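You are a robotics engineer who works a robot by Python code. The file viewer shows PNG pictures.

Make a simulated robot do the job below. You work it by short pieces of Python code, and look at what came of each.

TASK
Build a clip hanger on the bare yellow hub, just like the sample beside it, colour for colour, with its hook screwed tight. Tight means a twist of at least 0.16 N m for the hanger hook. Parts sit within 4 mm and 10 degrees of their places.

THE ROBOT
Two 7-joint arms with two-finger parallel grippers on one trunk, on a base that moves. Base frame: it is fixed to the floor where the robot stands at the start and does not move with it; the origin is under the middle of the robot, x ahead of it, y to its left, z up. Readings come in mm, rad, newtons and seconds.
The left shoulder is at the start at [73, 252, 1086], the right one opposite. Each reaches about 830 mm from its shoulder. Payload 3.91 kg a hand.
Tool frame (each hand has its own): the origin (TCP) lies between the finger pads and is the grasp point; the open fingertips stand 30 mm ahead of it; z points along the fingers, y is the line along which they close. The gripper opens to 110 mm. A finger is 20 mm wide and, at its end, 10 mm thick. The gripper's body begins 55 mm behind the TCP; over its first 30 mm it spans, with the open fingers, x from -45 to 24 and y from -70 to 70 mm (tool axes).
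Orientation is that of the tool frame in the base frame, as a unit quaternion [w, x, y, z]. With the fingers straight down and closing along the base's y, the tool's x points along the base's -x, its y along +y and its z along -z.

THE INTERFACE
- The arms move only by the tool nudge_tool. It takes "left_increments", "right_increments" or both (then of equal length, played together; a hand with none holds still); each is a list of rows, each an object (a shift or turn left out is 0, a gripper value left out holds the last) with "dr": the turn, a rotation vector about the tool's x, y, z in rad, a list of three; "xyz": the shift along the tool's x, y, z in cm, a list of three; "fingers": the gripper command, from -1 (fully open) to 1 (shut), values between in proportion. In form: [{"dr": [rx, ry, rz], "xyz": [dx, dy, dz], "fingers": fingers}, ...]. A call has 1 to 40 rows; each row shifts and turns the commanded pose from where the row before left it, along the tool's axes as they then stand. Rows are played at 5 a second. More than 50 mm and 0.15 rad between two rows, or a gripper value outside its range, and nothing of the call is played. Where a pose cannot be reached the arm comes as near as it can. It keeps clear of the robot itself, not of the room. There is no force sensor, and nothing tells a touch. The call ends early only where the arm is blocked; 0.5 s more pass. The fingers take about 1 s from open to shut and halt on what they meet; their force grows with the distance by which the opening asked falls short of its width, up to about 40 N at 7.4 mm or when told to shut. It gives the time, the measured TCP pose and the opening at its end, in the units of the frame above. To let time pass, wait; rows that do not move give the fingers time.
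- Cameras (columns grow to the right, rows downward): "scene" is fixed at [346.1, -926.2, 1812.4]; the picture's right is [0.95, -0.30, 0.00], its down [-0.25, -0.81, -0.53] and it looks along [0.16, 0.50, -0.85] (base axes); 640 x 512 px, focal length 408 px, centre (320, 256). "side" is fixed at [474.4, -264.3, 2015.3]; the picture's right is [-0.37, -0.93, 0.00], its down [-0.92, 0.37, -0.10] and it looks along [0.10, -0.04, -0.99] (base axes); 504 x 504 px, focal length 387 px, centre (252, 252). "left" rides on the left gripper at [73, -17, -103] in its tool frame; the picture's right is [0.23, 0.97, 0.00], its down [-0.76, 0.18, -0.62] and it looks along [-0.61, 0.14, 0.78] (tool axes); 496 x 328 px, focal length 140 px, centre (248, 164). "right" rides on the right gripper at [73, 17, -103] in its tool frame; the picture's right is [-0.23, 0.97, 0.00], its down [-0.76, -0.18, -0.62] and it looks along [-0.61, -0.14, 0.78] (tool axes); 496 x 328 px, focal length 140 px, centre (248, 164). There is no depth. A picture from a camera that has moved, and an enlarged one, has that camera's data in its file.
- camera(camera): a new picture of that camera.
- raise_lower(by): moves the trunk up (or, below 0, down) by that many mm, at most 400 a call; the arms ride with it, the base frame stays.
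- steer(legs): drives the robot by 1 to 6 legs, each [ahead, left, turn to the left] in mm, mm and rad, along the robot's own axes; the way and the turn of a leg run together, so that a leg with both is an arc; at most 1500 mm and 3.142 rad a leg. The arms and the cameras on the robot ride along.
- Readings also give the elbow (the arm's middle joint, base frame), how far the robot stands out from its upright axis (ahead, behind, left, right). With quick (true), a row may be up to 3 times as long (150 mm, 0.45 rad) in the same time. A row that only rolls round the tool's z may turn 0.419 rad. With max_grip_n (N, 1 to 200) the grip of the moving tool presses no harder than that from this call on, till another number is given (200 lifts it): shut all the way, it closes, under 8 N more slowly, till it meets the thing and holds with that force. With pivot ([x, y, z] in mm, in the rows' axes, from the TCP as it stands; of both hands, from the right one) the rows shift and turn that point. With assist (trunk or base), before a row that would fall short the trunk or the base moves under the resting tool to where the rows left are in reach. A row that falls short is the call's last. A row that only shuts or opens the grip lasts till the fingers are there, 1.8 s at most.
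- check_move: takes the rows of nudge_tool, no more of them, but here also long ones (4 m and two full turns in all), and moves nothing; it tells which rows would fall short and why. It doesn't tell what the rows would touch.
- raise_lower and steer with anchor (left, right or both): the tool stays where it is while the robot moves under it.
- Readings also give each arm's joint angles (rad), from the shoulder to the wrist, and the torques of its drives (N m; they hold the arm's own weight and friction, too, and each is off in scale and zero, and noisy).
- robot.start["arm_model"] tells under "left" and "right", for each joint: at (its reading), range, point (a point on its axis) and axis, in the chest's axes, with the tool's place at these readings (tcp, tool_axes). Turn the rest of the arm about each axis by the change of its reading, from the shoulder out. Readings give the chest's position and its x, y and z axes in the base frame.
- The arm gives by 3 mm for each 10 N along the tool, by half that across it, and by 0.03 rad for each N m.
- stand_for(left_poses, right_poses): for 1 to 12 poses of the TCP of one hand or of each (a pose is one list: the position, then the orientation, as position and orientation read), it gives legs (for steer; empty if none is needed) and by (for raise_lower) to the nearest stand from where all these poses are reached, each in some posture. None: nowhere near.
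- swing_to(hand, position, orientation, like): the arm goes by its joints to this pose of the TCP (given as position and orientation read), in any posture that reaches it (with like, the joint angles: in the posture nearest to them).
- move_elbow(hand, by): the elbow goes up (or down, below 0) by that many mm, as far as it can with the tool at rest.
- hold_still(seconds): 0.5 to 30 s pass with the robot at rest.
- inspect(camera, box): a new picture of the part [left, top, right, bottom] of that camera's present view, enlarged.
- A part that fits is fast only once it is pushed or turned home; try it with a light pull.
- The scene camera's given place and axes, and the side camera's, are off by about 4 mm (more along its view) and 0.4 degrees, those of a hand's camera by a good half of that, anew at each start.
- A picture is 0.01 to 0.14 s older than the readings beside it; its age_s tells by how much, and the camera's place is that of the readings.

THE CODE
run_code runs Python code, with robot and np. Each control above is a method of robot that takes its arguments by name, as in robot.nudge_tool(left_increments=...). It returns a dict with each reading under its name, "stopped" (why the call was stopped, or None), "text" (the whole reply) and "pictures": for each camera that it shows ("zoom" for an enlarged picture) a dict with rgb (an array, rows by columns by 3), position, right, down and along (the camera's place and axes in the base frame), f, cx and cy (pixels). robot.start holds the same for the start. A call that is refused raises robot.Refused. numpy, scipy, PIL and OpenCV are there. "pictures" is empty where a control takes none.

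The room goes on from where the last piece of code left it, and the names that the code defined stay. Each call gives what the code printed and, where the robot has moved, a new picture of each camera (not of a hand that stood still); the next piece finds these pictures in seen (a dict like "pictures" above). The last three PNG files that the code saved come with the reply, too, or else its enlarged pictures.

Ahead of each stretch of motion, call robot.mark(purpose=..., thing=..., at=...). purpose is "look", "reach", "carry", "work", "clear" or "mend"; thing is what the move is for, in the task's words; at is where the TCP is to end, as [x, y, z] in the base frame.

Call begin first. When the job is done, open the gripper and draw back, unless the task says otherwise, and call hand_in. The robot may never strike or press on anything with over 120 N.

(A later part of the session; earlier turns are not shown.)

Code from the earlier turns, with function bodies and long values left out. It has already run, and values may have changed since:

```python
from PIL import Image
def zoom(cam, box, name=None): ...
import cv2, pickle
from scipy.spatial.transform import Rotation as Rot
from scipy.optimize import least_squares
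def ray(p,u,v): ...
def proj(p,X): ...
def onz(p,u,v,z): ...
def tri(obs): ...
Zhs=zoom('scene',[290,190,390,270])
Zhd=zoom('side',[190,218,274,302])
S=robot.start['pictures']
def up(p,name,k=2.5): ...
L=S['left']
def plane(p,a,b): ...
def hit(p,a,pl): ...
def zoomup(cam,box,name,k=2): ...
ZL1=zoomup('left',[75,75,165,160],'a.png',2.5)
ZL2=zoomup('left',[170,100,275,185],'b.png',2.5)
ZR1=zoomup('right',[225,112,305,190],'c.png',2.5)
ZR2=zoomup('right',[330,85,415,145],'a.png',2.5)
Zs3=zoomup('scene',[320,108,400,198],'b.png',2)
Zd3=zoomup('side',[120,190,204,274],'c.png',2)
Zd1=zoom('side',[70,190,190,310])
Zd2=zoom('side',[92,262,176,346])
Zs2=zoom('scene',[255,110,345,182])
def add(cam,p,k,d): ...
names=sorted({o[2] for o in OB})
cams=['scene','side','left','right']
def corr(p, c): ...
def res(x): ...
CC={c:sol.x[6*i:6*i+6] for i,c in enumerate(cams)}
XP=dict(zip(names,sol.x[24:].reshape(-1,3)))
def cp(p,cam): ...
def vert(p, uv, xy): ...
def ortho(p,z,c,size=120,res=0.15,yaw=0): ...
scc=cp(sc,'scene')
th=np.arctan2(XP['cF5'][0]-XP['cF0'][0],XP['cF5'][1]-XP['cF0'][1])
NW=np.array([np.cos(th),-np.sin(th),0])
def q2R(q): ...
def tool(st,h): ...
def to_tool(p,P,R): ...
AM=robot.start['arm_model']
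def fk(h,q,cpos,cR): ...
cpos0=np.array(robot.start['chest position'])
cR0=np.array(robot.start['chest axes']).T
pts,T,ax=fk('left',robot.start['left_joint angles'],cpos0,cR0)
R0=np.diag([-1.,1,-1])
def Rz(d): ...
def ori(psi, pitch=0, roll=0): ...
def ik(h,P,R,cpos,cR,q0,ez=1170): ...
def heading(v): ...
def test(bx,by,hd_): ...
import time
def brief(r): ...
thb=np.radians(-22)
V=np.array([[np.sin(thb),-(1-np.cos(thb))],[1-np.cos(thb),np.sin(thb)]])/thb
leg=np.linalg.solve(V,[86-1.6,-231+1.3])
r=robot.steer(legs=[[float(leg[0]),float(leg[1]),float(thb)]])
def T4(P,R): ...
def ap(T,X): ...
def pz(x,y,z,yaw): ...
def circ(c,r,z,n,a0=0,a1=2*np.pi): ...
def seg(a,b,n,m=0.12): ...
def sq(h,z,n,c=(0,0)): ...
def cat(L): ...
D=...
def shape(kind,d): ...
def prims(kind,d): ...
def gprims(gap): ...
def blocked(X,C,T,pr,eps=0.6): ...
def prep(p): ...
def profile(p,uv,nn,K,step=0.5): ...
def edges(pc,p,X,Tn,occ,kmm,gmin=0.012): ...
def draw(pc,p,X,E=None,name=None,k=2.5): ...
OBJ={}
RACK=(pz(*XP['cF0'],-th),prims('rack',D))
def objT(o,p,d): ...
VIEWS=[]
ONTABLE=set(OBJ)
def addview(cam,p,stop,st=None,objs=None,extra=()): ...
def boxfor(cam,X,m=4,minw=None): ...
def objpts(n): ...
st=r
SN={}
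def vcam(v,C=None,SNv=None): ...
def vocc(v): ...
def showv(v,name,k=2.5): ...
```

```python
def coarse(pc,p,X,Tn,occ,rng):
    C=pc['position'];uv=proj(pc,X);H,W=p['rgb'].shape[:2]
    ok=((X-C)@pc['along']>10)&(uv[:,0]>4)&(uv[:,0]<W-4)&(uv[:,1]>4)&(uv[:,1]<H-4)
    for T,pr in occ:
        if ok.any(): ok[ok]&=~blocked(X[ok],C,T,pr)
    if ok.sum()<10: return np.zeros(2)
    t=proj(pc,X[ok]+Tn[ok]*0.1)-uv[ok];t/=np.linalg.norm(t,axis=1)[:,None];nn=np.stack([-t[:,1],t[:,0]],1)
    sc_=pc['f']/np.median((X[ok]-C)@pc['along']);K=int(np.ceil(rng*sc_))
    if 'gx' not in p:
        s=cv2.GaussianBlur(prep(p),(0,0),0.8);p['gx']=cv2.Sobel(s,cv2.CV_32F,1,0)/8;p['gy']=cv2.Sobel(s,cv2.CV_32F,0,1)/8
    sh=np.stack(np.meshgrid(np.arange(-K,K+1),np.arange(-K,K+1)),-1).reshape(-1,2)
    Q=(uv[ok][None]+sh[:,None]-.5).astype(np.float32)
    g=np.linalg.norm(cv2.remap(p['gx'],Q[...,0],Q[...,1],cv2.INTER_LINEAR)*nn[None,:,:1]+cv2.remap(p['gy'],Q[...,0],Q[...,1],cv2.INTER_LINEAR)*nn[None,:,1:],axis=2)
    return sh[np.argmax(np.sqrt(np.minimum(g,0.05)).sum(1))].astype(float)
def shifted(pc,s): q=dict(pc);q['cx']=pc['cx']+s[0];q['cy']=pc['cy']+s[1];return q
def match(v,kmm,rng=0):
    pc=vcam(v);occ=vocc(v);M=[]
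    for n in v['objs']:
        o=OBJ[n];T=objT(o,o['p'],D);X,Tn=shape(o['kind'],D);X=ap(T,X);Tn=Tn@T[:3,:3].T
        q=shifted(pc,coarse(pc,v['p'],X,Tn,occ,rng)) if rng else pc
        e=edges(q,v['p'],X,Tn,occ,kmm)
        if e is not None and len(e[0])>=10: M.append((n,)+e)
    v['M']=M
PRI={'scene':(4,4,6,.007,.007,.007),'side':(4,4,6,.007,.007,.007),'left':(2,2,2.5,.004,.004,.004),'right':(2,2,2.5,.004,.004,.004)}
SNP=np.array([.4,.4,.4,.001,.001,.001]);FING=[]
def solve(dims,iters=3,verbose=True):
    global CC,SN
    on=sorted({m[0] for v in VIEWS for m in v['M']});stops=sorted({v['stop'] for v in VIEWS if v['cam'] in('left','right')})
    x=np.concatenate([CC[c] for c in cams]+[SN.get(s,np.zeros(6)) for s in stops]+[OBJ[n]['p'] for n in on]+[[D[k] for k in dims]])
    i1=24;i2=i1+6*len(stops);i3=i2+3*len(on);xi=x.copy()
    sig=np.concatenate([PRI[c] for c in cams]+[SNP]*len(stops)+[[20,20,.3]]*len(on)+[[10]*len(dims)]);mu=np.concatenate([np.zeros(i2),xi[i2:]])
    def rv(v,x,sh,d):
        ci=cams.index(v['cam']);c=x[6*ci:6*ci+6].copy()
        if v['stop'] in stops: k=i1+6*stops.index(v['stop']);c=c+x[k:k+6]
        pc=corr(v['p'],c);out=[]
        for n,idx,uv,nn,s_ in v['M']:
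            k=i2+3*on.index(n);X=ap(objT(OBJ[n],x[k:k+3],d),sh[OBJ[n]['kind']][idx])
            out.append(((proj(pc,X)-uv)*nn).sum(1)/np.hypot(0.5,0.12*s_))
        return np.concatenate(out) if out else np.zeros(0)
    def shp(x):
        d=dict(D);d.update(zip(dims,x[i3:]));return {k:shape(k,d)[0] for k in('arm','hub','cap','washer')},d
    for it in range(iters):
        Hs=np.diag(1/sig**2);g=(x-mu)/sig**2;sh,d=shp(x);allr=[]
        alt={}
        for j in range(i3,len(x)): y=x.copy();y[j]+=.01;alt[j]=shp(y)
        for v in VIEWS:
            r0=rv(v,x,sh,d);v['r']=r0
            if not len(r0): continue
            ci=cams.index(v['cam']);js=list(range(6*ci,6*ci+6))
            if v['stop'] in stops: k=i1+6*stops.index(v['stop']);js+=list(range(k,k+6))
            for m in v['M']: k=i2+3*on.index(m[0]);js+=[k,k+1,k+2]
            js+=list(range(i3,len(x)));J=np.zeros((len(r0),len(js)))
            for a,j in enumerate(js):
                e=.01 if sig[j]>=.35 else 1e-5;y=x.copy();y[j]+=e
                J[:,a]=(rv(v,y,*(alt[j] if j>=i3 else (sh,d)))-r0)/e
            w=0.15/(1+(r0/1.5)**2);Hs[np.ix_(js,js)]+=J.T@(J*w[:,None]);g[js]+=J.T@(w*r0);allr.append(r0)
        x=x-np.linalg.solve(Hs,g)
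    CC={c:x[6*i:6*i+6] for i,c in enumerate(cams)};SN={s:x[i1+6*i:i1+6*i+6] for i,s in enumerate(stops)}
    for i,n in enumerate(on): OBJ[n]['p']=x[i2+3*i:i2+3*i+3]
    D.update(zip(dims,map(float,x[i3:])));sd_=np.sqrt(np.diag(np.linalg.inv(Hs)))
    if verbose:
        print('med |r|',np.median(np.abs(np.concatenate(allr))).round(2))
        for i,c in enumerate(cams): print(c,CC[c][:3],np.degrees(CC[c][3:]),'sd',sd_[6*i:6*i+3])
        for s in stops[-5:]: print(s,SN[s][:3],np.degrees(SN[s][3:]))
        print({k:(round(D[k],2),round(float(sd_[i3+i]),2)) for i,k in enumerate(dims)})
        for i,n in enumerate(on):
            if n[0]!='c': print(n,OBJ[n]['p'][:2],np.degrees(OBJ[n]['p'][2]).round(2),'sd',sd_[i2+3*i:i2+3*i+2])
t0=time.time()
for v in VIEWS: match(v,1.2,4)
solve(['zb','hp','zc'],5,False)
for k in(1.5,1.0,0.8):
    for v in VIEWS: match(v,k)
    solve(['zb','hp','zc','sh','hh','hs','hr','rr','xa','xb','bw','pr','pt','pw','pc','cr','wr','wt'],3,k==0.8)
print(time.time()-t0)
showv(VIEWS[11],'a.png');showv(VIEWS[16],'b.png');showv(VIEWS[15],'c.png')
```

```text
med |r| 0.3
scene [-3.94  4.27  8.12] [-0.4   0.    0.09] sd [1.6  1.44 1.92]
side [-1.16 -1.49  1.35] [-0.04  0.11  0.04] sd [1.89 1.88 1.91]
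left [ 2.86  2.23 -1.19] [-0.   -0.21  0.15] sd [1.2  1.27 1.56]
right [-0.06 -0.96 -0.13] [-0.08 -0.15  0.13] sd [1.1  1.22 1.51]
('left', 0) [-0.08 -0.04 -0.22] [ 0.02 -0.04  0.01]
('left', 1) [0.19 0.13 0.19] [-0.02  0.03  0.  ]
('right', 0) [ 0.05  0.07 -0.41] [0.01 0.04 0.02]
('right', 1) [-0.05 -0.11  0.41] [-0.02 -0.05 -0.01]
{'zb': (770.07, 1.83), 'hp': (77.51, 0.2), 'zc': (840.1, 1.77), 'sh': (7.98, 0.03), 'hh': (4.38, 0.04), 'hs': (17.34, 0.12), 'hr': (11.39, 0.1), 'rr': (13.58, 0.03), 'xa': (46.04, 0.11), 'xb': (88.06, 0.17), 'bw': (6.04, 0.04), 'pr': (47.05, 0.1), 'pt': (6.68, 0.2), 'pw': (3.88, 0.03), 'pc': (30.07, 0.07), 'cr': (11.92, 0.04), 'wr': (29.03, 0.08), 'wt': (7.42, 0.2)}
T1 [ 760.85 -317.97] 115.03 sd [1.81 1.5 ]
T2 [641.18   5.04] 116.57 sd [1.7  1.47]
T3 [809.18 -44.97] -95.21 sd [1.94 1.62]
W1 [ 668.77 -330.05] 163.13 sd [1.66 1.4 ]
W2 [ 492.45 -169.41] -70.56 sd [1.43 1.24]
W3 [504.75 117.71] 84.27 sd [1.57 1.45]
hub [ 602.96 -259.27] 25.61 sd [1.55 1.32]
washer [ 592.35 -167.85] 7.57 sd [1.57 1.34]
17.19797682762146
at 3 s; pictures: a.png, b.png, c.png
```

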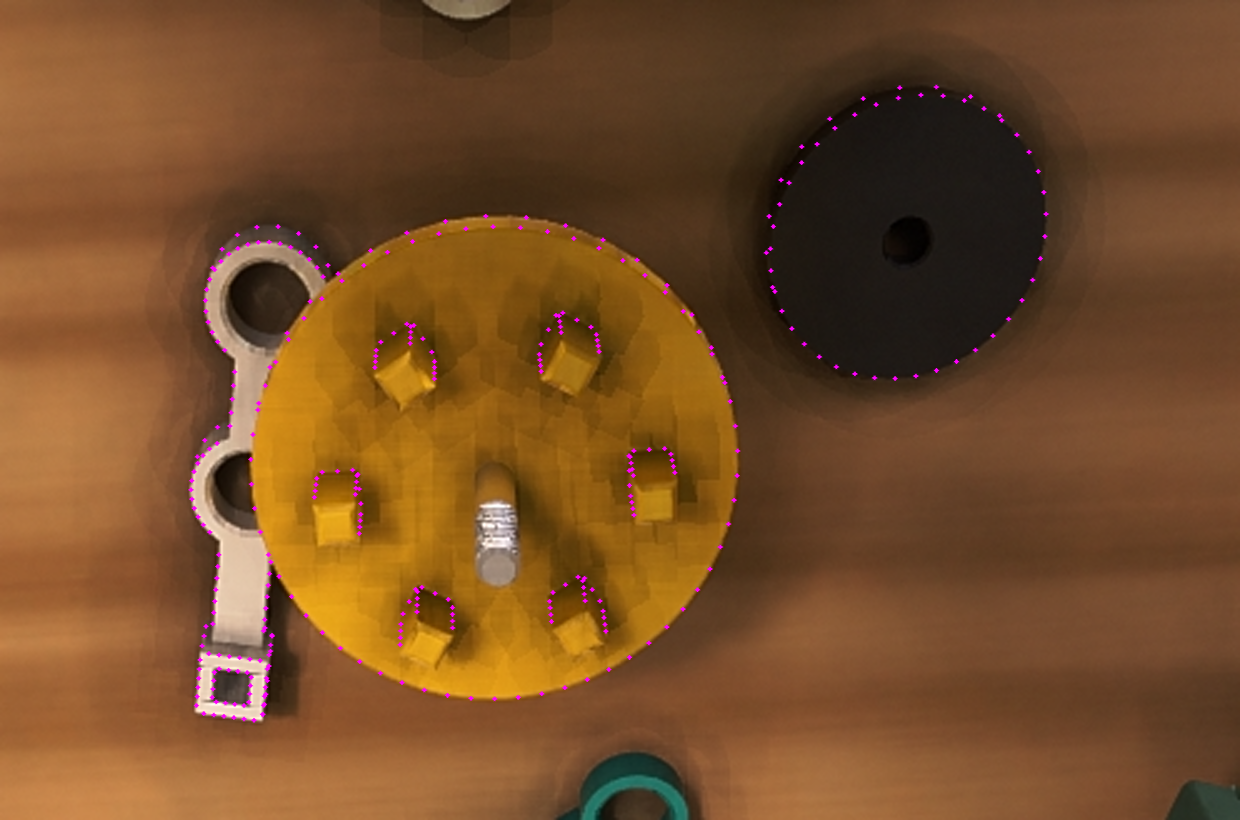

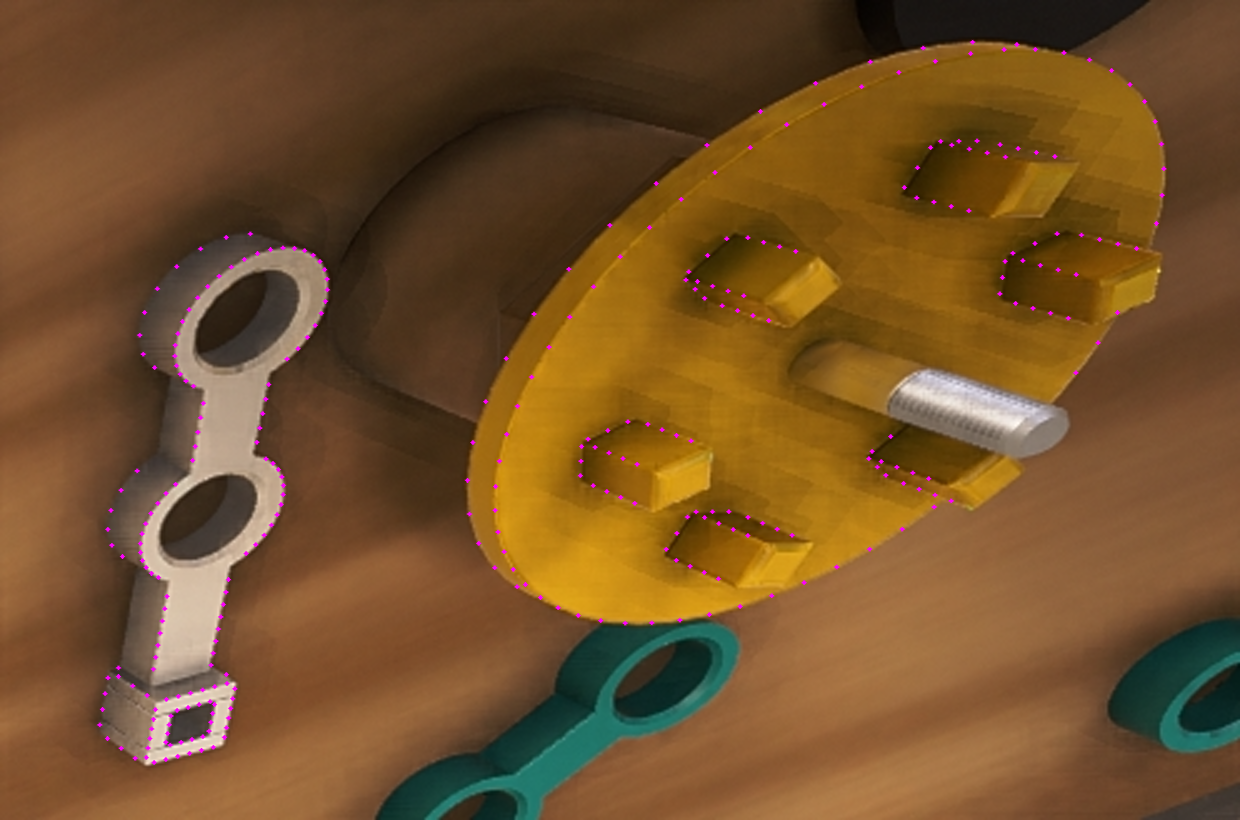

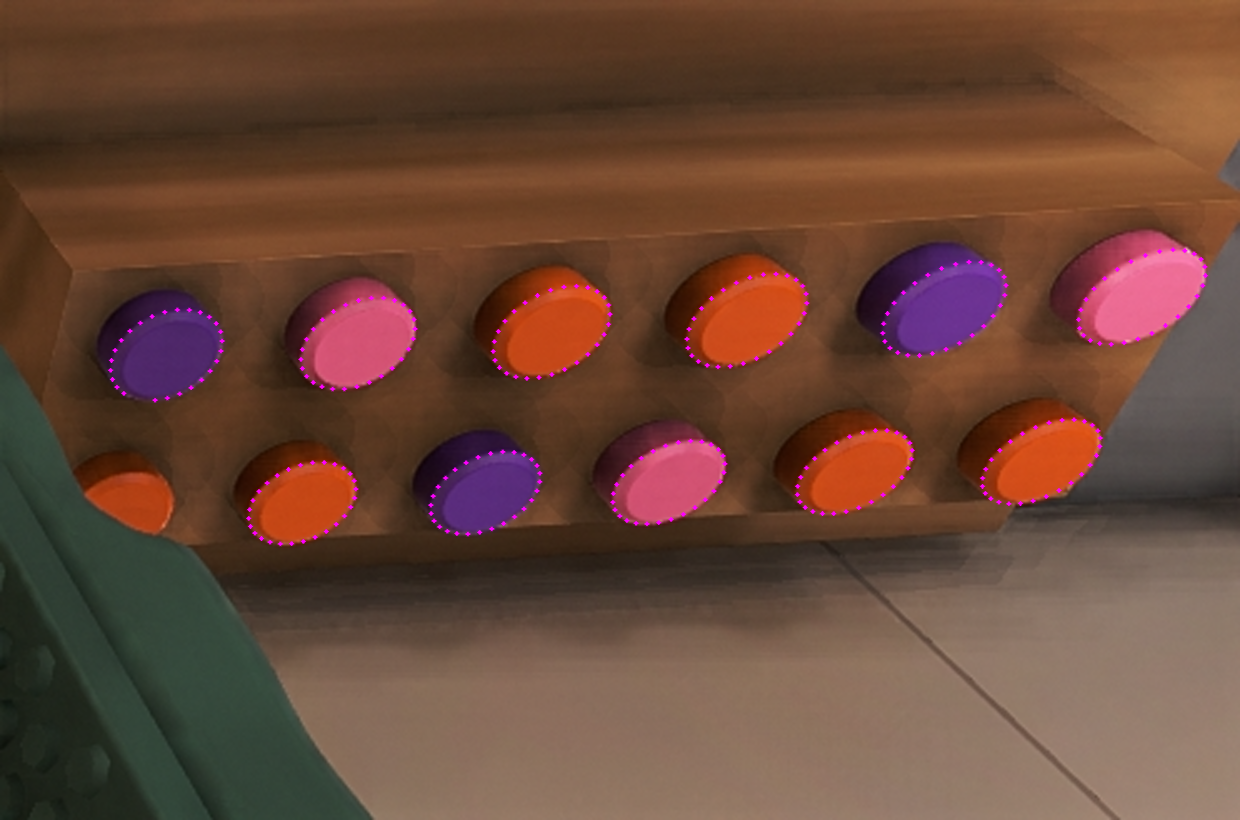

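```python
for h in('left','right'):
    for s_,p in((robot.start,S[h]),(st,seen[h])):
        P,R=tool(s_,h);t=to_tool(p,P,R);print(h,t['position'],[np.round(t[k],4).tolist() for k in('right','down','along')])
print(repr(st['left_orientation']),repr(st['left_position']),np.array(seen['left']['right']).tolist())
Fa=zoom('left',[150,105,232,159]);Fb=zoom('left',[270,130,352,184]);Fc=zoom('right',[150,130,232,184]);Fd=zoom('right',[270,105,352,159])
Image.fromarray(np.vstack([np.hstack([Fa['rgb'],Fb['rgb']]),np.hstack([Fc['rgb'],Fd['rgb']])])).resize((1488,984),Image.BICUBIC).save('a.png')
```

```text
left [  72.    -16.8  -101.67] [[0.2305, 0.973, -0.0023], [-0.7605, 0.1787, -0.6244], [-0.6071, 0.1457, 0.7812]]
left [  72.41  -17.73 -103.4 ] [[0.2264, 0.974, 0.0009], [-0.762, 0.1776, -0.6228], [-0.6068, 0.1404, 0.7823]]
right [  72.9   16.3 -102.7] [[-0.2275, 0.9738, 0.0011], [-0.7614, -0.1772, -0.6237], [-0.6071, -0.1428, 0.7817]]
right [  73.08   15.96 -105.  ] [[-0.2261, 0.9741, 0.0004], [-0.7618, -0.1766, -0.6233], [-0.6072, -0.1411, 0.782]]
[0.0, 0.185, 0.983, 0.0] [517.0, -258.1, 1134.7] [0.1432, 0.9897, -0.0009]
at 3 s; pictures: a.png
```

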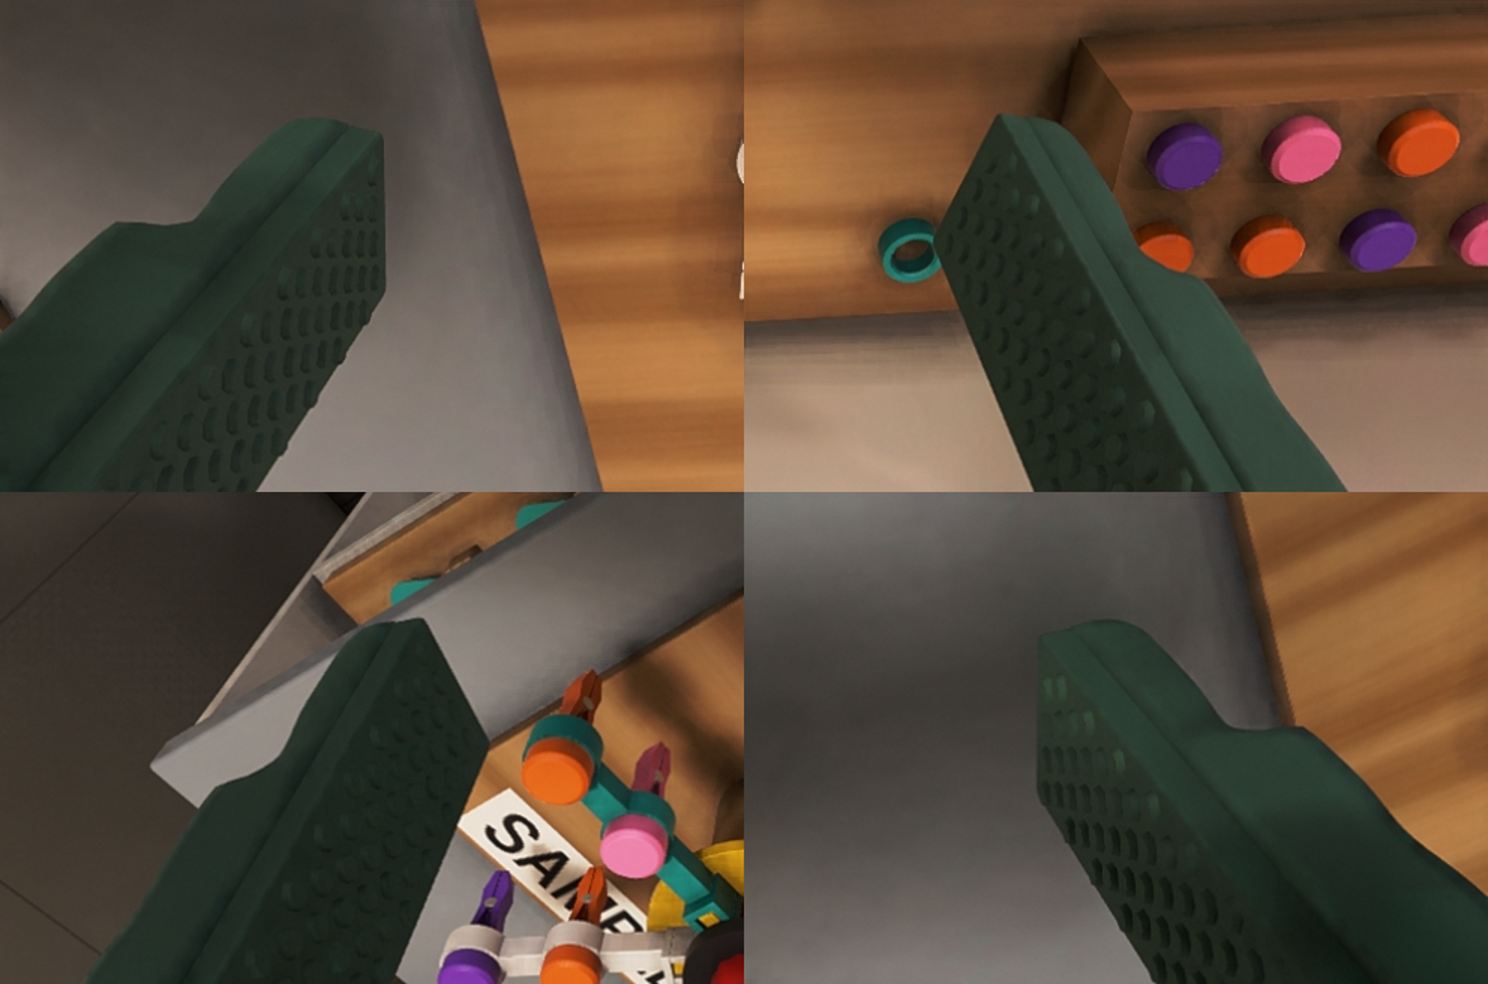

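```python
def camT(p):
    B=np.array([p['right'],p['down'],p['along']]).T;U,_,Vt=np.linalg.svd(B);return T4(p['position'],U@Vt)
def setT(p,T):
    q=dict(p);q['position']=T[:3,3].copy();q['right'],q['down'],q['along']=T[:3,:3].T.copy();return q
def MN(h):
    s=1 if h=='left' else -1
    return camT(dict(position=[72.8,-16.9*s,-103.],right=[.2275*s,.9738,0],down=[-.7614,.1777*s,-.6235],along=[-.607,.1422*s,.7818]))
def dT(c): return T4(c[:3],Rot.from_rotvec(c[3:]).as_matrix())
def logT(T): return np.concatenate([T[:3,3],Rot.from_matrix(T[:3,:3]).as_rotvec()])
def fuse(p,st,h):
    A=T4(*tool(st,h));B=camT(p)@np.linalg.inv(MN(h));return A@dT(0.4*logT(np.linalg.inv(A)@B))
for v in VIEWS:
    if v['cam'] in('left','right') and 'raw' not in v:
        s_=robot.start if v['stop'][1]==0 else st;v['raw']=camT(v['p']);Tt=fuse(v['p'],s_,v['cam']);v['p']=setT(v['p'],Tt@MN(v['cam']))
FING=[('left',Fa,(384,136),(1,-1)),('left',Fa,(386,292),(-1,-1)),('left',Fb,(257,114),(1,1)),('left',Fb,(189,243),(-1,1)),('right',Fc,(424,126),(1,-1)),('right',Fc,(489,253),(-1,-1)),('right',Fd,(294,144),(1,1)),('right',Fd,(293,296),(-1,1))]
def fres(C,w,yy,zz):
    return np.concatenate([proj(corr(setT(p,MN(h)),C[h]),np.array([a*w,b*yy,zz]))-np.array(uv)/1.5 for h,p,uv,(a,b) in FING])
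def f(x):
    return np.concatenate([fres({'left':x[:6],'right':x[6:12]},*x[12:])/0.8,x[:6]/PRI['left'],x[6:12]/PRI['left'],(x[12:]-[10,55,30])/[2,.3,.5]])
s=least_squares(f,np.r_[np.zeros(12),10,55,30.],x_scale='jac');print(s.x[:3],np.degrees(s.x[3:6]),s.x[6:9],np.degrees(s.x[9:12]),s.x[12:],s.fun[:16])
FW=s.x[12:].copy();FW[1]=55.;FW[2]=30.
import inspect as _i
SNP=np.array([.6,.6,.6,.0015,.0015,.0015])
def solve(dims,iters=3,verbose=True):
    global CC,SN
    on=sorted({m[0] for v in VIEWS for m in v['M']});stops=sorted({v['stop'] for v in VIEWS if v['cam'] in('left','right')})
    x=np.concatenate([CC[c] for c in cams]+[SN.get(s,np.zeros(6)) for s in stops]+[OBJ[n]['p'] for n in on]+[[D[k] for k in dims]])
    i1=24;i2=i1+6*len(stops);i3=i2+3*len(on);xi=x.copy()
    sig=np.concatenate([PRI[c] for c in cams]+[SNP]*len(stops)+[[20,20,.3]]*len(on)+[[10]*len(dims)]);mu=np.concatenate([np.zeros(i2),xi[i2:]])
    def rv(v,x,sh,d):
        ci=cams.index(v['cam']);c=x[6*ci:6*ci+6].copy()
        if v['stop'] in stops: k=i1+6*stops.index(v['stop']);c=c+x[k:k+6]
        pc=corr(v['p'],c);out=[]
        for n,idx,uv,nn,s_ in v['M']:
            k=i2+3*on.index(n);X=ap(objT(OBJ[n],x[k:k+3],d),sh[OBJ[n]['kind']][idx])
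            out.append(((proj(pc,X)-uv)*nn).sum(1)/np.hypot(0.5,0.12*s_))
        return np.concatenate(out) if out else np.zeros(0)
    def shp(x):
        d=dict(D);d.update(zip(dims,x[i3:]));return {k:shape(k,d)[0] for k in('arm','hub','cap','washer')},d
    for it in range(iters):
        Hs=np.diag(1/sig**2);g=(x-mu)/sig**2;sh,d=shp(x);allr=[]
        ff=lambda x: fres({'left':x[12:18],'right':x[18:24]},*FW)/1.5
        r0=ff(x);J=np.zeros((len(r0),len(x)))
        for j in range(12,24): y=x.copy();y[j]+=1e-5;J[:,j]=(ff(y)-r0)/1e-5
        Hs+=J.T@J;g+=J.T@r0
        alt={}
        for j in range(i3,len(x)): y=x.copy();y[j]+=.01;alt[j]=shp(y)
        for v in VIEWS:
            r0=rv(v,x,sh,d);v['r']=r0
            if not len(r0): continue
            ci=cams.index(v['cam']);js=list(range(6*ci,6*ci+6))
            if v['stop'] in stops: k=i1+6*stops.index(v['stop']);js+=list(range(k,k+6))
            for m in v['M']: k=i2+3*on.index(m[0]);js+=[k,k+1,k+2]
            js+=list(range(i3,len(x)));J=np.zeros((len(r0),len(js)))
            for a,j in enumerate(js):
                e=.01 if sig[j]>=.35 else 1e-5;y=x.copy();y[j]+=e
                J[:,a]=(rv(v,y,*(alt[j] if j>=i3 else (sh,d)))-r0)/e
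            w=0.15/(1+(r0/1.5)**2);Hs[np.ix_(js,js)]+=J.T@(J*w[:,None]);g[js]+=J.T@(w*r0);allr.append(r0)
        x=x-np.linalg.solve(Hs,g)
    CC={c:x[6*i:6*i+6] for i,c in enumerate(cams)};SN={s:x[i1+6*i:i1+6*i+6] for i,s in enumerate(stops)}
    for i,n in enumerate(on): OBJ[n]['p']=x[i2+3*i:i2+3*i+3]
    D.update(zip(dims,map(float,x[i3:])));sd_=np.sqrt(np.diag(np.linalg.inv(Hs)))
    if verbose:
        print('med |r|',np.median(np.abs(np.concatenate(allr))).round(2))
        for i,c in enumerate(cams): print(c,CC[c][:3],np.degrees(CC[c][3:]),'sd',sd_[6*i:6*i+3])
        for s in [s for s in stops if s[0]=='left'][-5:]: print(s,SN[s][:3],np.degrees(SN[s][3:]))
        print({k:(round(D[k],2),round(float(sd_[i3+i]),2)) for i,k in enumerate(dims)})
        for i,n in enumerate(on):
            if n[0]!='c' and n in ONTABLE: print(n,OBJ[n]['p'][:2],np.degrees(OBJ[n]['p'][2]).round(2),'sd',sd_[i2+3*i:i2+3*i+2])
ALLD=['zb','hp','zc','sh','hh','hs','hr','rr','xa','xb','bw','pr','pt','pw','pc','cr','wr','wt']
solve(ALLD,4)
for v,uv,n in((VIEWS[16],(1040,432),'stud'),): print('stud top',vert(vcam(v),np.array(uv)/2.5,OBJ['hub']['p']),'thread start',vert(vcam(v),np.array((915,395))/2.5,OBJ['hub']['p']))
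h_=OBJ['hub']['p'];a=h_[2]+np.pi;print('peg top',vert(vcam(VIEWS[16]),np.array((686,476))/2.5,h_[:2]+30*np.array([np.cos(a),np.sin(a)])),'plate',D['zb']+D['hp'])
```

```text
[1.63 1.05 1.9 ] [-0.01  0.06  0.07] [-0.86  0.11  1.99] [0.02 0.05 0.25] [ 9.41 55.14 29.92] [-0.12 -0.12  0.05 -0.05 -0.84  1.18  1.06 -1.02 -0.71  0.32  0.95 -0.87 -0.2  -1.12  0.02  1.68]
med |r| 0.3
scene [-1.7   5.75 10.37] [-0.38 -0.03  0.01] sd [1.05 0.86 1.41]
side [-0.71 -2.4   4.02] [-0.03  0.07 -0.04] sd [1.68 1.52 1.3 ]
left [2.11 1.08 2.11] [ 0.01 -0.11  0.08] sd [0.24 0.24 0.32]
right [-0.35 -0.24  2.49] [-0.05 -0.1   0.07] sd [0.24 0.23 0.31]
('left', 0) [ 0.05  0.1  -0.13] [-0.01  0.02 -0.01]
('left', 1) [-0.07  0.79 -0.24] [-0.03 -0.04  0.04]
{'zb': (767.5, 0.83), 'hp': (77.51, 0.19), 'zc': (837.6, 0.76), 'sh': (7.98, 0.03), 'hh': (4.38, 0.04), 'hs': (17.33, 0.12), 'hr': (11.39, 0.1), 'rr': (13.58, 0.03), 'xa': (46.04, 0.1), 'xb': (88.07, 0.14), 'bw': (6.04, 0.04), 'pr': (47.04, 0.08), 'pt': (6.68, 0.2), 'pw': (3.88, 0.03), 'pc': (30.07, 0.07), 'cr': (11.93, 0.04), 'wr': (29.03, 0.07), 'wt': (7.43, 0.2)}
T1 [ 762.36 -317.89] 115.1 sd [0.82 0.54]
T2 [642.26   4.98] 116.66 sd [0.71 0.56]
T3 [810.36 -44.79] -95.14 sd [0.91 0.62]
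W1 [ 670.3 -330.1] 163.22 sd [0.68 0.48]
W2 [ 493.76 -169.73] -70.49 sd [0.49 0.39]
W3 [505.65 117.49] 84.35 sd [0.64 0.65]
hub [ 604.38 -259.45] 25.69 sd [0.57 0.41]
washer [ 593.66 -168.02] 7.52 sd [0.6  0.43]
stud top (np.float64(885.2511485368298), np.float64(0.2601495129587003)) thread start (np.float64(864.3285163571192), np.float64(0.2211965506291184))
peg top (np.float64(869.3322542837052), np.float64(27.88600254482388)) plate 845.0153245422318
at 3 s; pictures: none, as the robot has not moved
```

```python
h_=OBJ['hub']['p']
for k in range(6):
    a=h_[2]+k*np.pi/3;z,e=vert(vcam(VIEWS[16]),np.array((686,476))/2.5,h_[:2]+30*np.array([np.cos(a),np.sin(a)]))
    if e<3: print('peg top',z-D['zb']-D['hp'],e)
tl=corr(setT(L,MN('left')),CC['left'])
print('plate edge',[hit(tl,np.array(uv)/2.5,(np.array([24,0,0]),np.array([1,0,0]))) for uv in[(330,412),(862,493),(245,503),(935,588)]])
HOOK=np.array([512.3,64.5])
def boxpts(lo,hi,s=6):
    ax=[np.linspace(a,b,max(2,int(np.ceil((b-a)/s))+1)) for a,b in zip(lo,hi)];G=np.stack(np.meshgrid(*ax,indexing='ij'),-1).reshape(-1,3)
    return G[(np.isclose(G,lo)|np.isclose(G,hi)).any(1)]
_a=np.linspace(0,2*np.pi,24,endpoint=False)
_sp=np.array([[np.cos(a)*np.cos(b),np.sin(a)*np.cos(b),np.sin(b)] for a in _a for b in np.linspace(-1.3,1.3,9)])
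BODY=dict(body=np.vstack([boxpts((-24,-58,-66),(24,58,-54)),boxpts((-25,-61,-112),(25,61,-66)),boxpts((-45,-24,-108),(-24,24,-55))]),
  cam=np.vstack([boxpts((64,-42,-140),(108,0,-93)),boxpts((30,-28,-160),(90,-2,-120))]),
  wrist=np.vstack([np.array([[39*np.cos(a),39*np.sin(a),z] for a in _a for z in(-112,-125,-140,-155)]),_sp*53+[0,0,-190]]))
def handpts(gap):
    g=gap/2;F=[]
    for s in(1,-1):
        for y1,z0,z1,xw in((10,10,30,9.6),(15,-36,12,10.5),(15,-54,-36,14)):
            ys=sorted([s*g,s*(g+y1)]);F.append(boxpts((-xw,ys[0],z0),(xw,ys[1],z1),4))
    return dict(BODY,fing=np.vstack(F))
def sdf(X,T,pr):
    X=ap(np.linalg.inv(T),X);out=np.full(len(X),1e9)
    for p in pr:
        x=X@p[3] if(p[0]=='b' and len(p)>3) else X
        if p[0]=='b': q=np.maximum(np.array(p[1])-x,x-np.array(p[2]))
        else: q=np.stack([np.linalg.norm(x[:,:2]-np.array(p[1]),axis=1)-p[2],np.maximum(p[3]-x[:,2],x[:,2]-p[4])],1)
        out=np.minimum(out,np.linalg.norm(np.maximum(q,0),axis=1)+np.minimum(q.max(1),0))
    return out
EXTRA={'hook':(pz(*HOOK,767.5,0),[('c',(0,0),17.5,0,22),('c',(0,0),22,22,74)])}
def obstacles(skip=()):
    O={'wall':lambda X:859-X@NW,'rail':lambda X:np.hypot(X@NW-795,X[:,2]-1078)-9,'board':lambda X:X[:,2]-D['zb'],'rack':lambda X:sdf(X,pz(*OBJ['cF0']['p'][:2],0,-th),[('b',(-18,-21,767),(63,232,828.5))])}
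    for n in ONTABLE: O[n]=(lambda X,n=n:sdf(X,objT(OBJ[n],OBJ[n]['p'],D),prims(OBJ[n]['kind'],D)))
    for n,(T,pr) in EXTRA.items(): O[n]=(lambda X,T=T,pr=pr:sdf(X,T,pr))
    return {k:v for k,v in O.items() if k not in skip}
# a pose is [x,y,z,psi,pitch,roll,gap]
def poseT(w): return T4(w[:3],ori(*w[3:6]))
def clearance(path,skip=(),held=None,lim=12):
    O=obstacles(skip);res={}
    for i,w in enumerate(path):
        T=poseT(w);Hp=handpts(max(w[6],0))
        if held is not None: Hp['held']=held
        for k,X in Hp.items():
            X=ap(T,X)
            for n,f in O.items():
                d=f(X).min()
                if d<lim and d<res.get((k,n),(1e9,))[0]: res[(k,n)]=(round(float(d),1),i)
    print('clearance (of',len(path),'rows):',{f'{a}-{b}':v for (a,b),v in sorted(res.items(),key=lambda t:t[1][0])})
def mkpath(ws,blend=30,v=42,vend=8,v0=14,acc=14):
    ws=[np.array(w,float) for w in ws];Wt=np.array([1,1,1,v/8.,v/7.,v/7.,0.0])
    dist=lambda a,b:max(np.linalg.norm((a-b)*Wt),1e-6)
    pts=[ws[0]]
    for i in range(1,len(ws)-1):
        bl=blend[i-1] if isinstance(blend,(list,tuple)) else blend
        a=ws[i]+(ws[i-1]-ws[i])*min(.5 if i>1 else .9,bl/dist(ws[i],ws[i-1]));b=ws[i]+(ws[i+1]-ws[i])*min(.5 if i<len(ws)-2 else .9,bl/dist(ws[i],ws[i+1]))
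        pts+=[(1-t)**2*a+2*t*(1-t)*ws[i]+t*t*b for t in np.linspace(0,1,12)]
    pts=np.array(pts+[ws[-1]]);s=np.r_[0,np.cumsum([dist(a,b) for a,b in zip(pts[:-1],pts[1:])])];Ls=s[-1]
    n=1
    while True:
        k=np.arange(n);sp=np.minimum(np.minimum(v0+acc*k,vend+acc*k[::-1]),v)
        if sp.sum()>=Ls: break
        n+=1
    ss=np.cumsum(sp)*Ls/sp.sum()
    return np.stack([np.interp(ss,s,pts[:,j]) for j in range(7)],1)
def rows_of(path,start):
    rows=[];T=poseT(start)
    for w in path:
        T2=poseT(w);d=logT(np.linalg.inv(T)@T2);T=T2
        rows.append(dict(xyz=[float(x)/10 for x in d[:3]],dr=[float(x) for x in d[3:]],fingers=float(np.clip(1-2*w[6]/110,-1,1))))
    return rows
CMD=np.array([517.0,-258.1,1134.9,-21.33,0,0,110.]);ST=st;NSTOP=1;HIST=[]
def check(path):
    r=robot.check_move(left_increments=rows_of(path,CMD));print('check:',r['text'][:400])
def run(path,purpose,thing,**kw):
    global CMD,ST,NSTOP
    robot.mark(purpose=purpose,thing=thing,at=[round(float(x),1) for x in path[-1][:3]])
    assert len(path)<=40
    r=robot.nudge_tool(left_increments=rows_of(path,CMD),**kw);CMD=np.array(path[-1]);ST=r;NSTOP+=1
    e=logT(np.linalg.inv(poseT(CMD))@T4(*tool(r,'left')));Rw=poseT(CMD)[:3,:3]
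    HIST.append((CMD.copy(),r))
    print(f"[{NSTOP}] t={r['clock']} stop={r['stopped']} err(world)",Rw@e[:3],'deg',np.degrees(Rw@e[3:]),'gap',r['left_finger_gap'],'J',np.array(r['left_joint angles']),'tq',np.array(r['left_joint torques']))
    if r['stopped'] or 'short' in r['text']: print(r['text'][:600]);raise RuntimeError('stopped')
    return r
def armgrip(n,flip=False,pitch=0,g=21.3,tip=2.0,gap=28,a=None):
    p=OBJ[n]['p'];a=np.degrees(p[2]) if a is None else a+((np.degrees(p[2])-a+180)%360-180)
    psi=a-180 if flip else a;R=ori(psi,pitch)
    tipc=np.array([p[0]+g*np.cos(p[2]),p[1]+g*np.sin(p[2]),D['zb']+tip+9.5*abs(np.sin(np.radians(pitch)))])
    return np.r_[tipc-30*R[:,2],psi,pitch,0,gap]
def up_(w,dz,gap=None):
    w=np.array(w,float).copy();w[2]+=dz
    if gap is not None: w[6]=gap
    return w
for pi in(0,8,12):
    G=armgrip('W1',pitch=pi,g=21.3+pi*.13,a=-197);print(pi,G);clearance([up_(G,z) for z in(0,10,20,40,60,80,100,120)],skip=['W1'])
```

```text
peg top 15.984554951361304 0.6797036270093519
plate edge [array([ 24.  , -53.57, -56.01]), array([ 24.  ,  49.32, -54.64]), array([ 24.  , -52.7 , -74.31]), array([ 24.  ,  51.43, -74.22])]
0 [ 649.9  -323.95  799.5  -196.78    0.      0.     28.  ]
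clearance (of 8 rows): {'fing-board': (2.0, 0), 'body-hub': (4.9, 0), 'fing-hub': (5.0, 0), 'cam-rail': (11.3, 7)}
8 [ 652.9  -324.86  800.53 -196.78    8.      0.     28.  ]
clearance (of 8 rows): {'fing-board': (2.0, 0), 'cam-rail': (3.6, 7), 'fing-hub': (10.8, 3), 'body-hub': (11.0, 0)}
12 [ 654.38 -325.3   800.82 -196.78   12.      0.     28.  ]
clearance (of 8 rows): {'fing-board': (2.0, 0), 'cam-rail': (8.7, 7), 'fing-hub': (10.6, 4), 'body-hub': (11.6, 0)}
at 3 s; pictures: none, as the robot has not moved
```

```python
D['ph']=16.
BODY['body']=np.vstack([boxpts((-24,-53,-75),(24,53,-54)),boxpts((-25,-61,-112),(25,61,-75)),boxpts((-45,-24,-108),(-24,24,-55))])
G=armgrip('W1',a=-197,gap=25)
path=mkpath([CMD,[590,-340,945,-150,0,0,40],up_(G,85)],blend=60)
clearance(path,lim=30);check(path);print(len(path))
```

```text
clearance (of 26 rows): {'fing-hub': (15.1, 25)}
check: every row is in reach
26
at 3 s; pictures: scene, side
```

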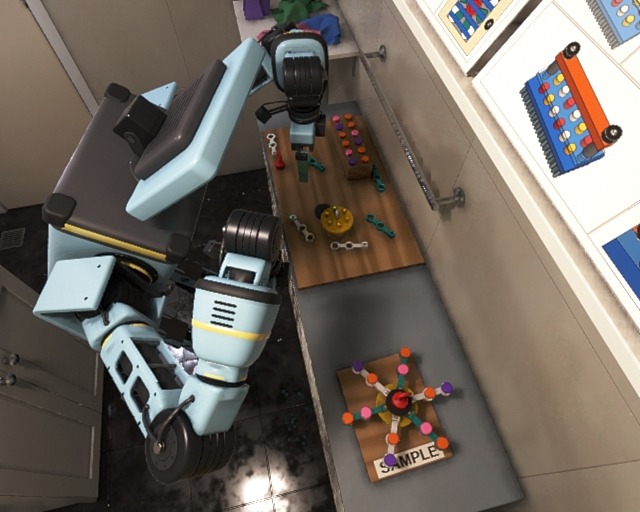

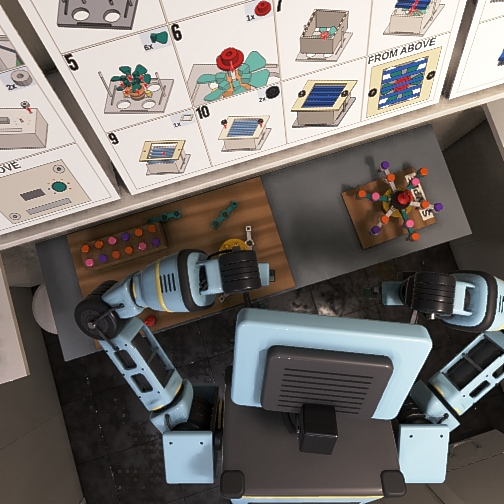

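```python
path=mkpath([CMD,[590,-340,955,-150,0,0,40],up_(G,97)],blend=60)
clearance(path,lim=20)
r=run(path,'reach','white arm')
def look(groups,cam='left',m=6):
    vs=[]
    for g in groups:
        p=zoom(cam,boxfor(cam,np.vstack([objpts(n) for n in g]),m))
        raw=camT(p)
        if cam in('left','right'): p=setT(p,fuse(p,ST,cam)@MN(cam))
        v=addview(cam,p,NSTOP,ST,objs=g);v['raw']=raw;v['cmd']=CMD.copy();vs.append(v)
        if cam!='left': v['extra'].append((T4(*tool(ST,'left')),gprims(ST['left_finger_gap'])))
    return vs
vs=look([['W1'],['hub'],['W2','washer']])
print('cam reading - cmd',logT(np.linalg.inv(poseT(CMD))@vs[0]['raw']@np.linalg.inv(MN('left')))*[1,1,1,57.3,57.3,57.3])
showv(vs[0],'a.png');showv(vs[1],'b.png')
```

```text
clearance (of 26 rows): {}
[2] t=8.5 stop=None err(world) [ 0.5  -3.05 -0.  ] deg [-0.02 -0.11 -0.24] gap 25.1 J [ 2.07  0.46 -1.52  1.53  1.54 -1.6  -2.  ] tq [19.57 -0.04  7.03  0.51 -0.03  0.01  0.12]
cam reading - cmd [ 2.28  1.22  0.81 -0.01  0.17  0.3 ]
at 8 s; pictures: scene, left, side, a.png, b.png
```

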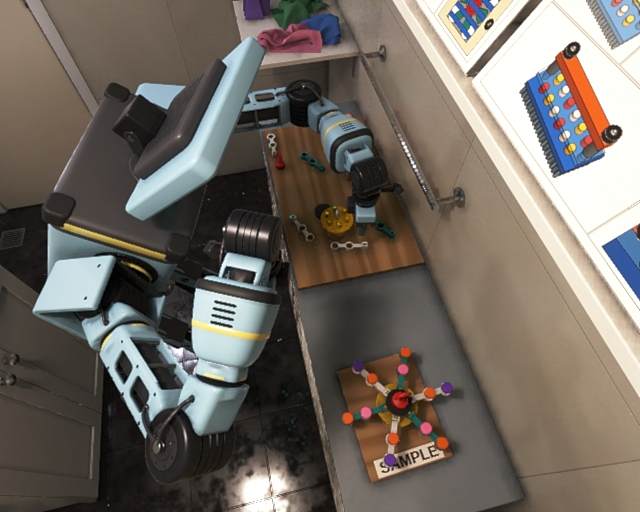

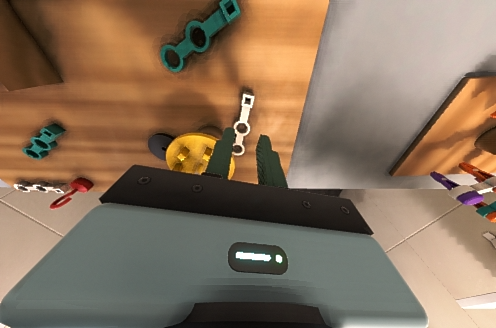

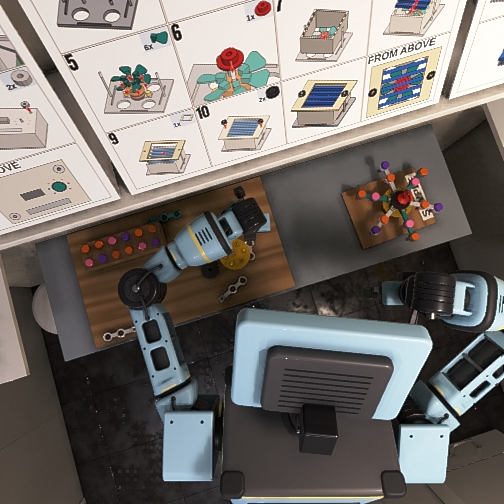

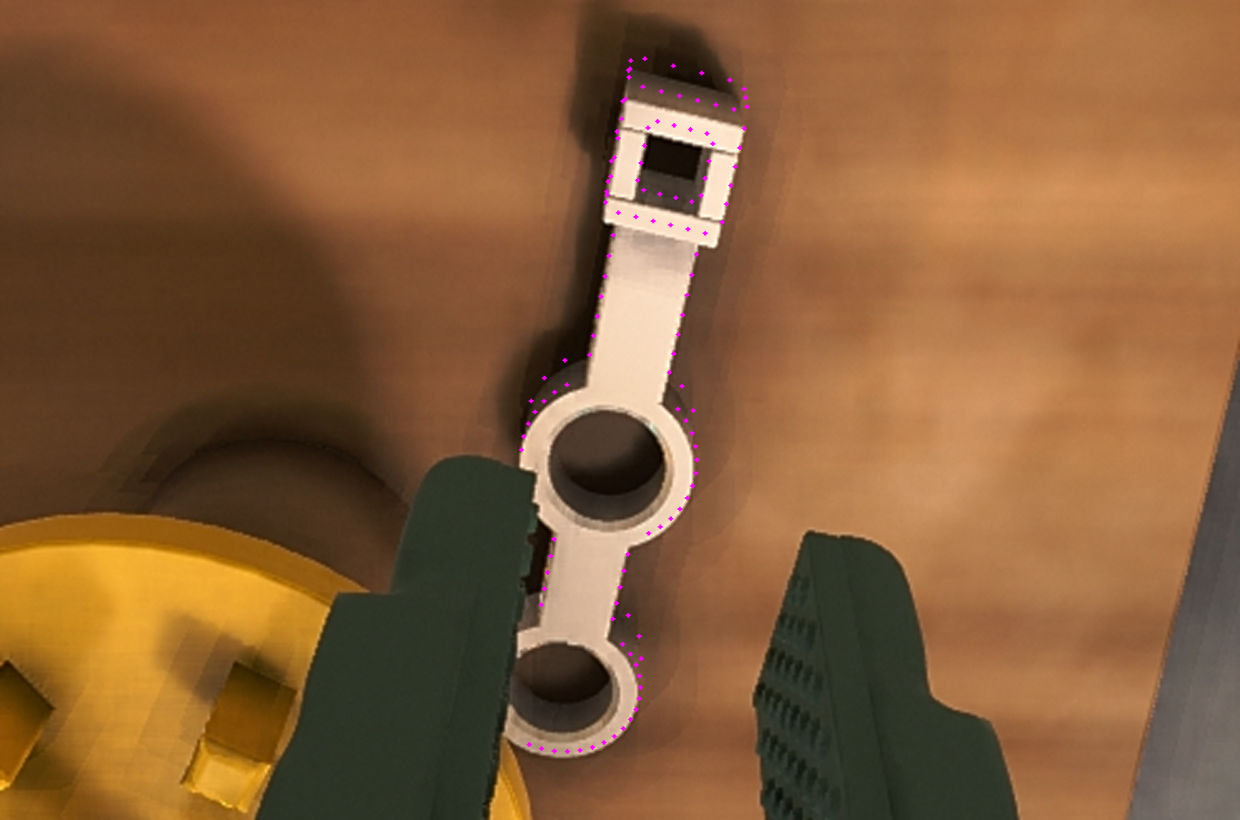

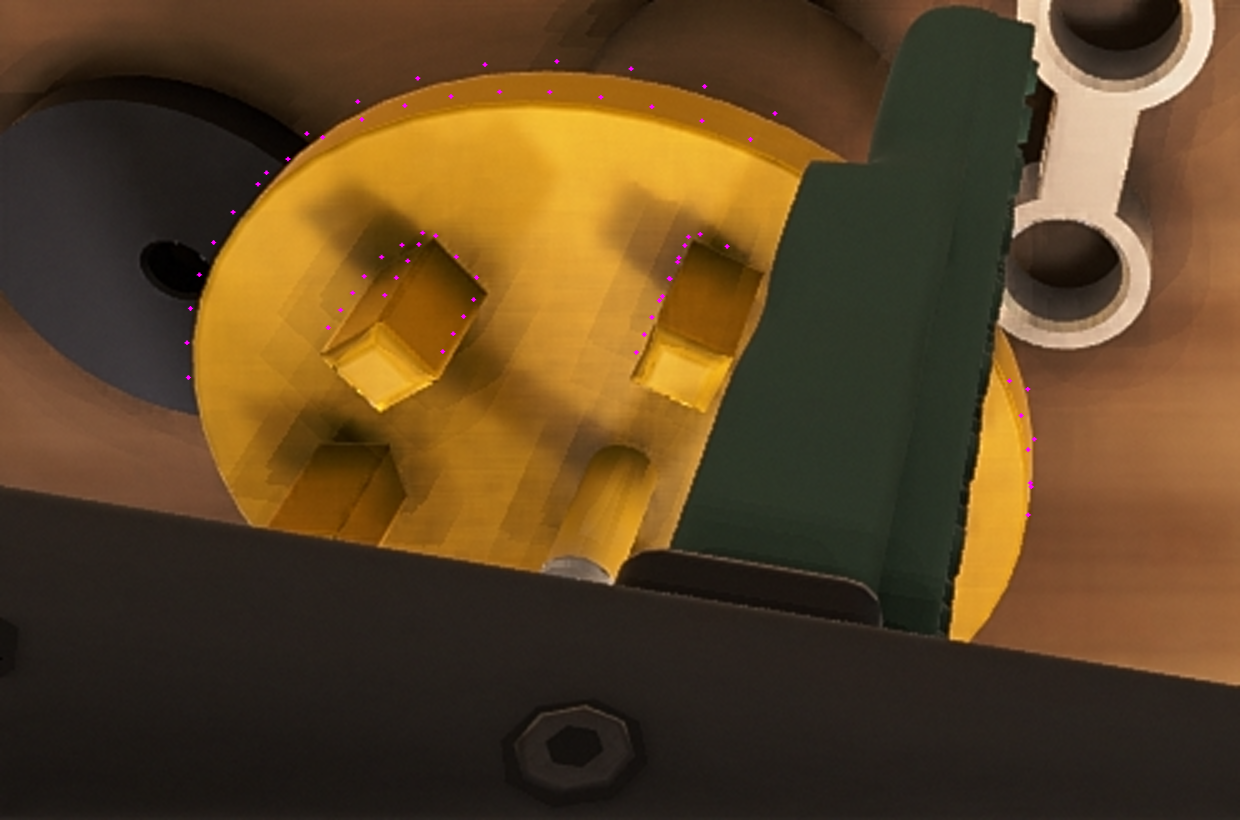

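```python
def gprims(gap):
    g=gap/2;L=[('b',(-25,-54,-140),(24.6,54,-54.3)),('b',(-25,-62,-140),(25.5,62,-74))]
    for s in(1,-1):
        for (y1,z0,z1,xw) in((11,8,31,10.5),(16,-55,13,11),(16,-55,-38,14)):
            ys=sorted([s*(g-0.4),s*(g+y1)]);L.append(('b',(-xw,ys[0],z0),(xw,ys[1],z1)))
    return L
VIEWS[:]=[v for v in VIEWS if not any(v is u for u in vs)]
vs=look([['W1'],['hub','washer'],['T1'],['T2']])
def refine(vs,dims=('zb','hp','zc'),verbose=True,rng=3.5):
    for v in vs: match(v,0.9,rng)
    solve(list(dims),3,False)
    for v in vs: match(v,0.8)
    solve(list(dims),2,verbose)
def truepose():
    v=[v for v in VIEWS if v['stop']==('left',NSTOP)][0]
    return camT(vcam(v))@np.linalg.inv(MN('left')@dT(CC['left']))
def wof(T,ref):
    s=least_squares(lambda a:Rot.from_matrix(ori(*a).T@T[:3,:3]).as_rotvec(),ref[3:6]);return np.r_[T[:3,3],s.x,ref[6]]
refine(vs,ALLD)
print('true-cmd',wof(truepose(),CMD)-CMD)
showv(vs[0],'a.png');showv(vs[1],'b.png');showv(vs[2],'c.png')
```

```text
med |r| 0.31
scene [-2.25  5.83 11.45] [-0.37 -0.04  0.03] sd [0.95 0.77 1.15]
side [-0.31 -2.47  5.04] [-0.07  0.06 -0.02] sd [1.59 1.4  1.1 ]
left [2.04 1.07 1.86] [ 0.   -0.08  0.07] sd [0.21 0.2  0.3 ]
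right [-0.34 -0.22  2.48] [-0.04 -0.1   0.07] sd [0.24 0.23 0.31]
('left', 0) [-0.06 -0.13 -0.1 ] [ 0.01 -0.01  0.01]
('left', 1) [-0.05  0.41 -0.12] [-0.   -0.07  0.06]
('left', 2) [ 0.08 -0.2  -1.06] [-0.    0.06 -0.05]
{'zb': (767.7, 0.59), 'hp': (77.51, 0.16), 'zc': (837.8, 0.56), 'sh': (7.97, 0.03), 'hh': (4.39, 0.04), 'hs': (17.41, 0.1), 'hr': (11.46, 0.09), 'rr': (13.55, 0.02), 'xa': (46.0, 0.08), 'xb': (87.97, 0.11), 'bw': (6.01, 0.03), 'pr': (46.98, 0.06), 'pt': (6.74, 0.19), 'pw': (3.87, 0.03), 'pc': (30.02, 0.06), 'cr': (11.94, 0.04), 'wr': (29.0, 0.1), 'wt': (7.45, 0.16)}
T1 [ 761.43 -317.75] 115.12 sd [0.52 0.42]
T2 [641.55   4.84] 116.65 sd [0.5  0.46]
T3 [809.43 -44.97] -95.16 sd [0.62 0.51]
W1 [ 669.44 -329.95] 163.2 sd [0.44 0.37]
W2 [ 493.16 -169.7 ] -70.5 sd [0.36 0.33]
W3 [505.11 117.3 ] 84.34 sd [0.52 0.53]
hub [ 603.66 -259.39] 25.69 sd [0.38 0.33]
washer [ 592.97 -168.01] 8.18 sd [0.41 0.35]
true-cmd [ 1.83 -2.82  0.38 -0.19 -0.14 -0.01  0.  ]
at 8 s; pictures: a.png, b.png, c.png
```

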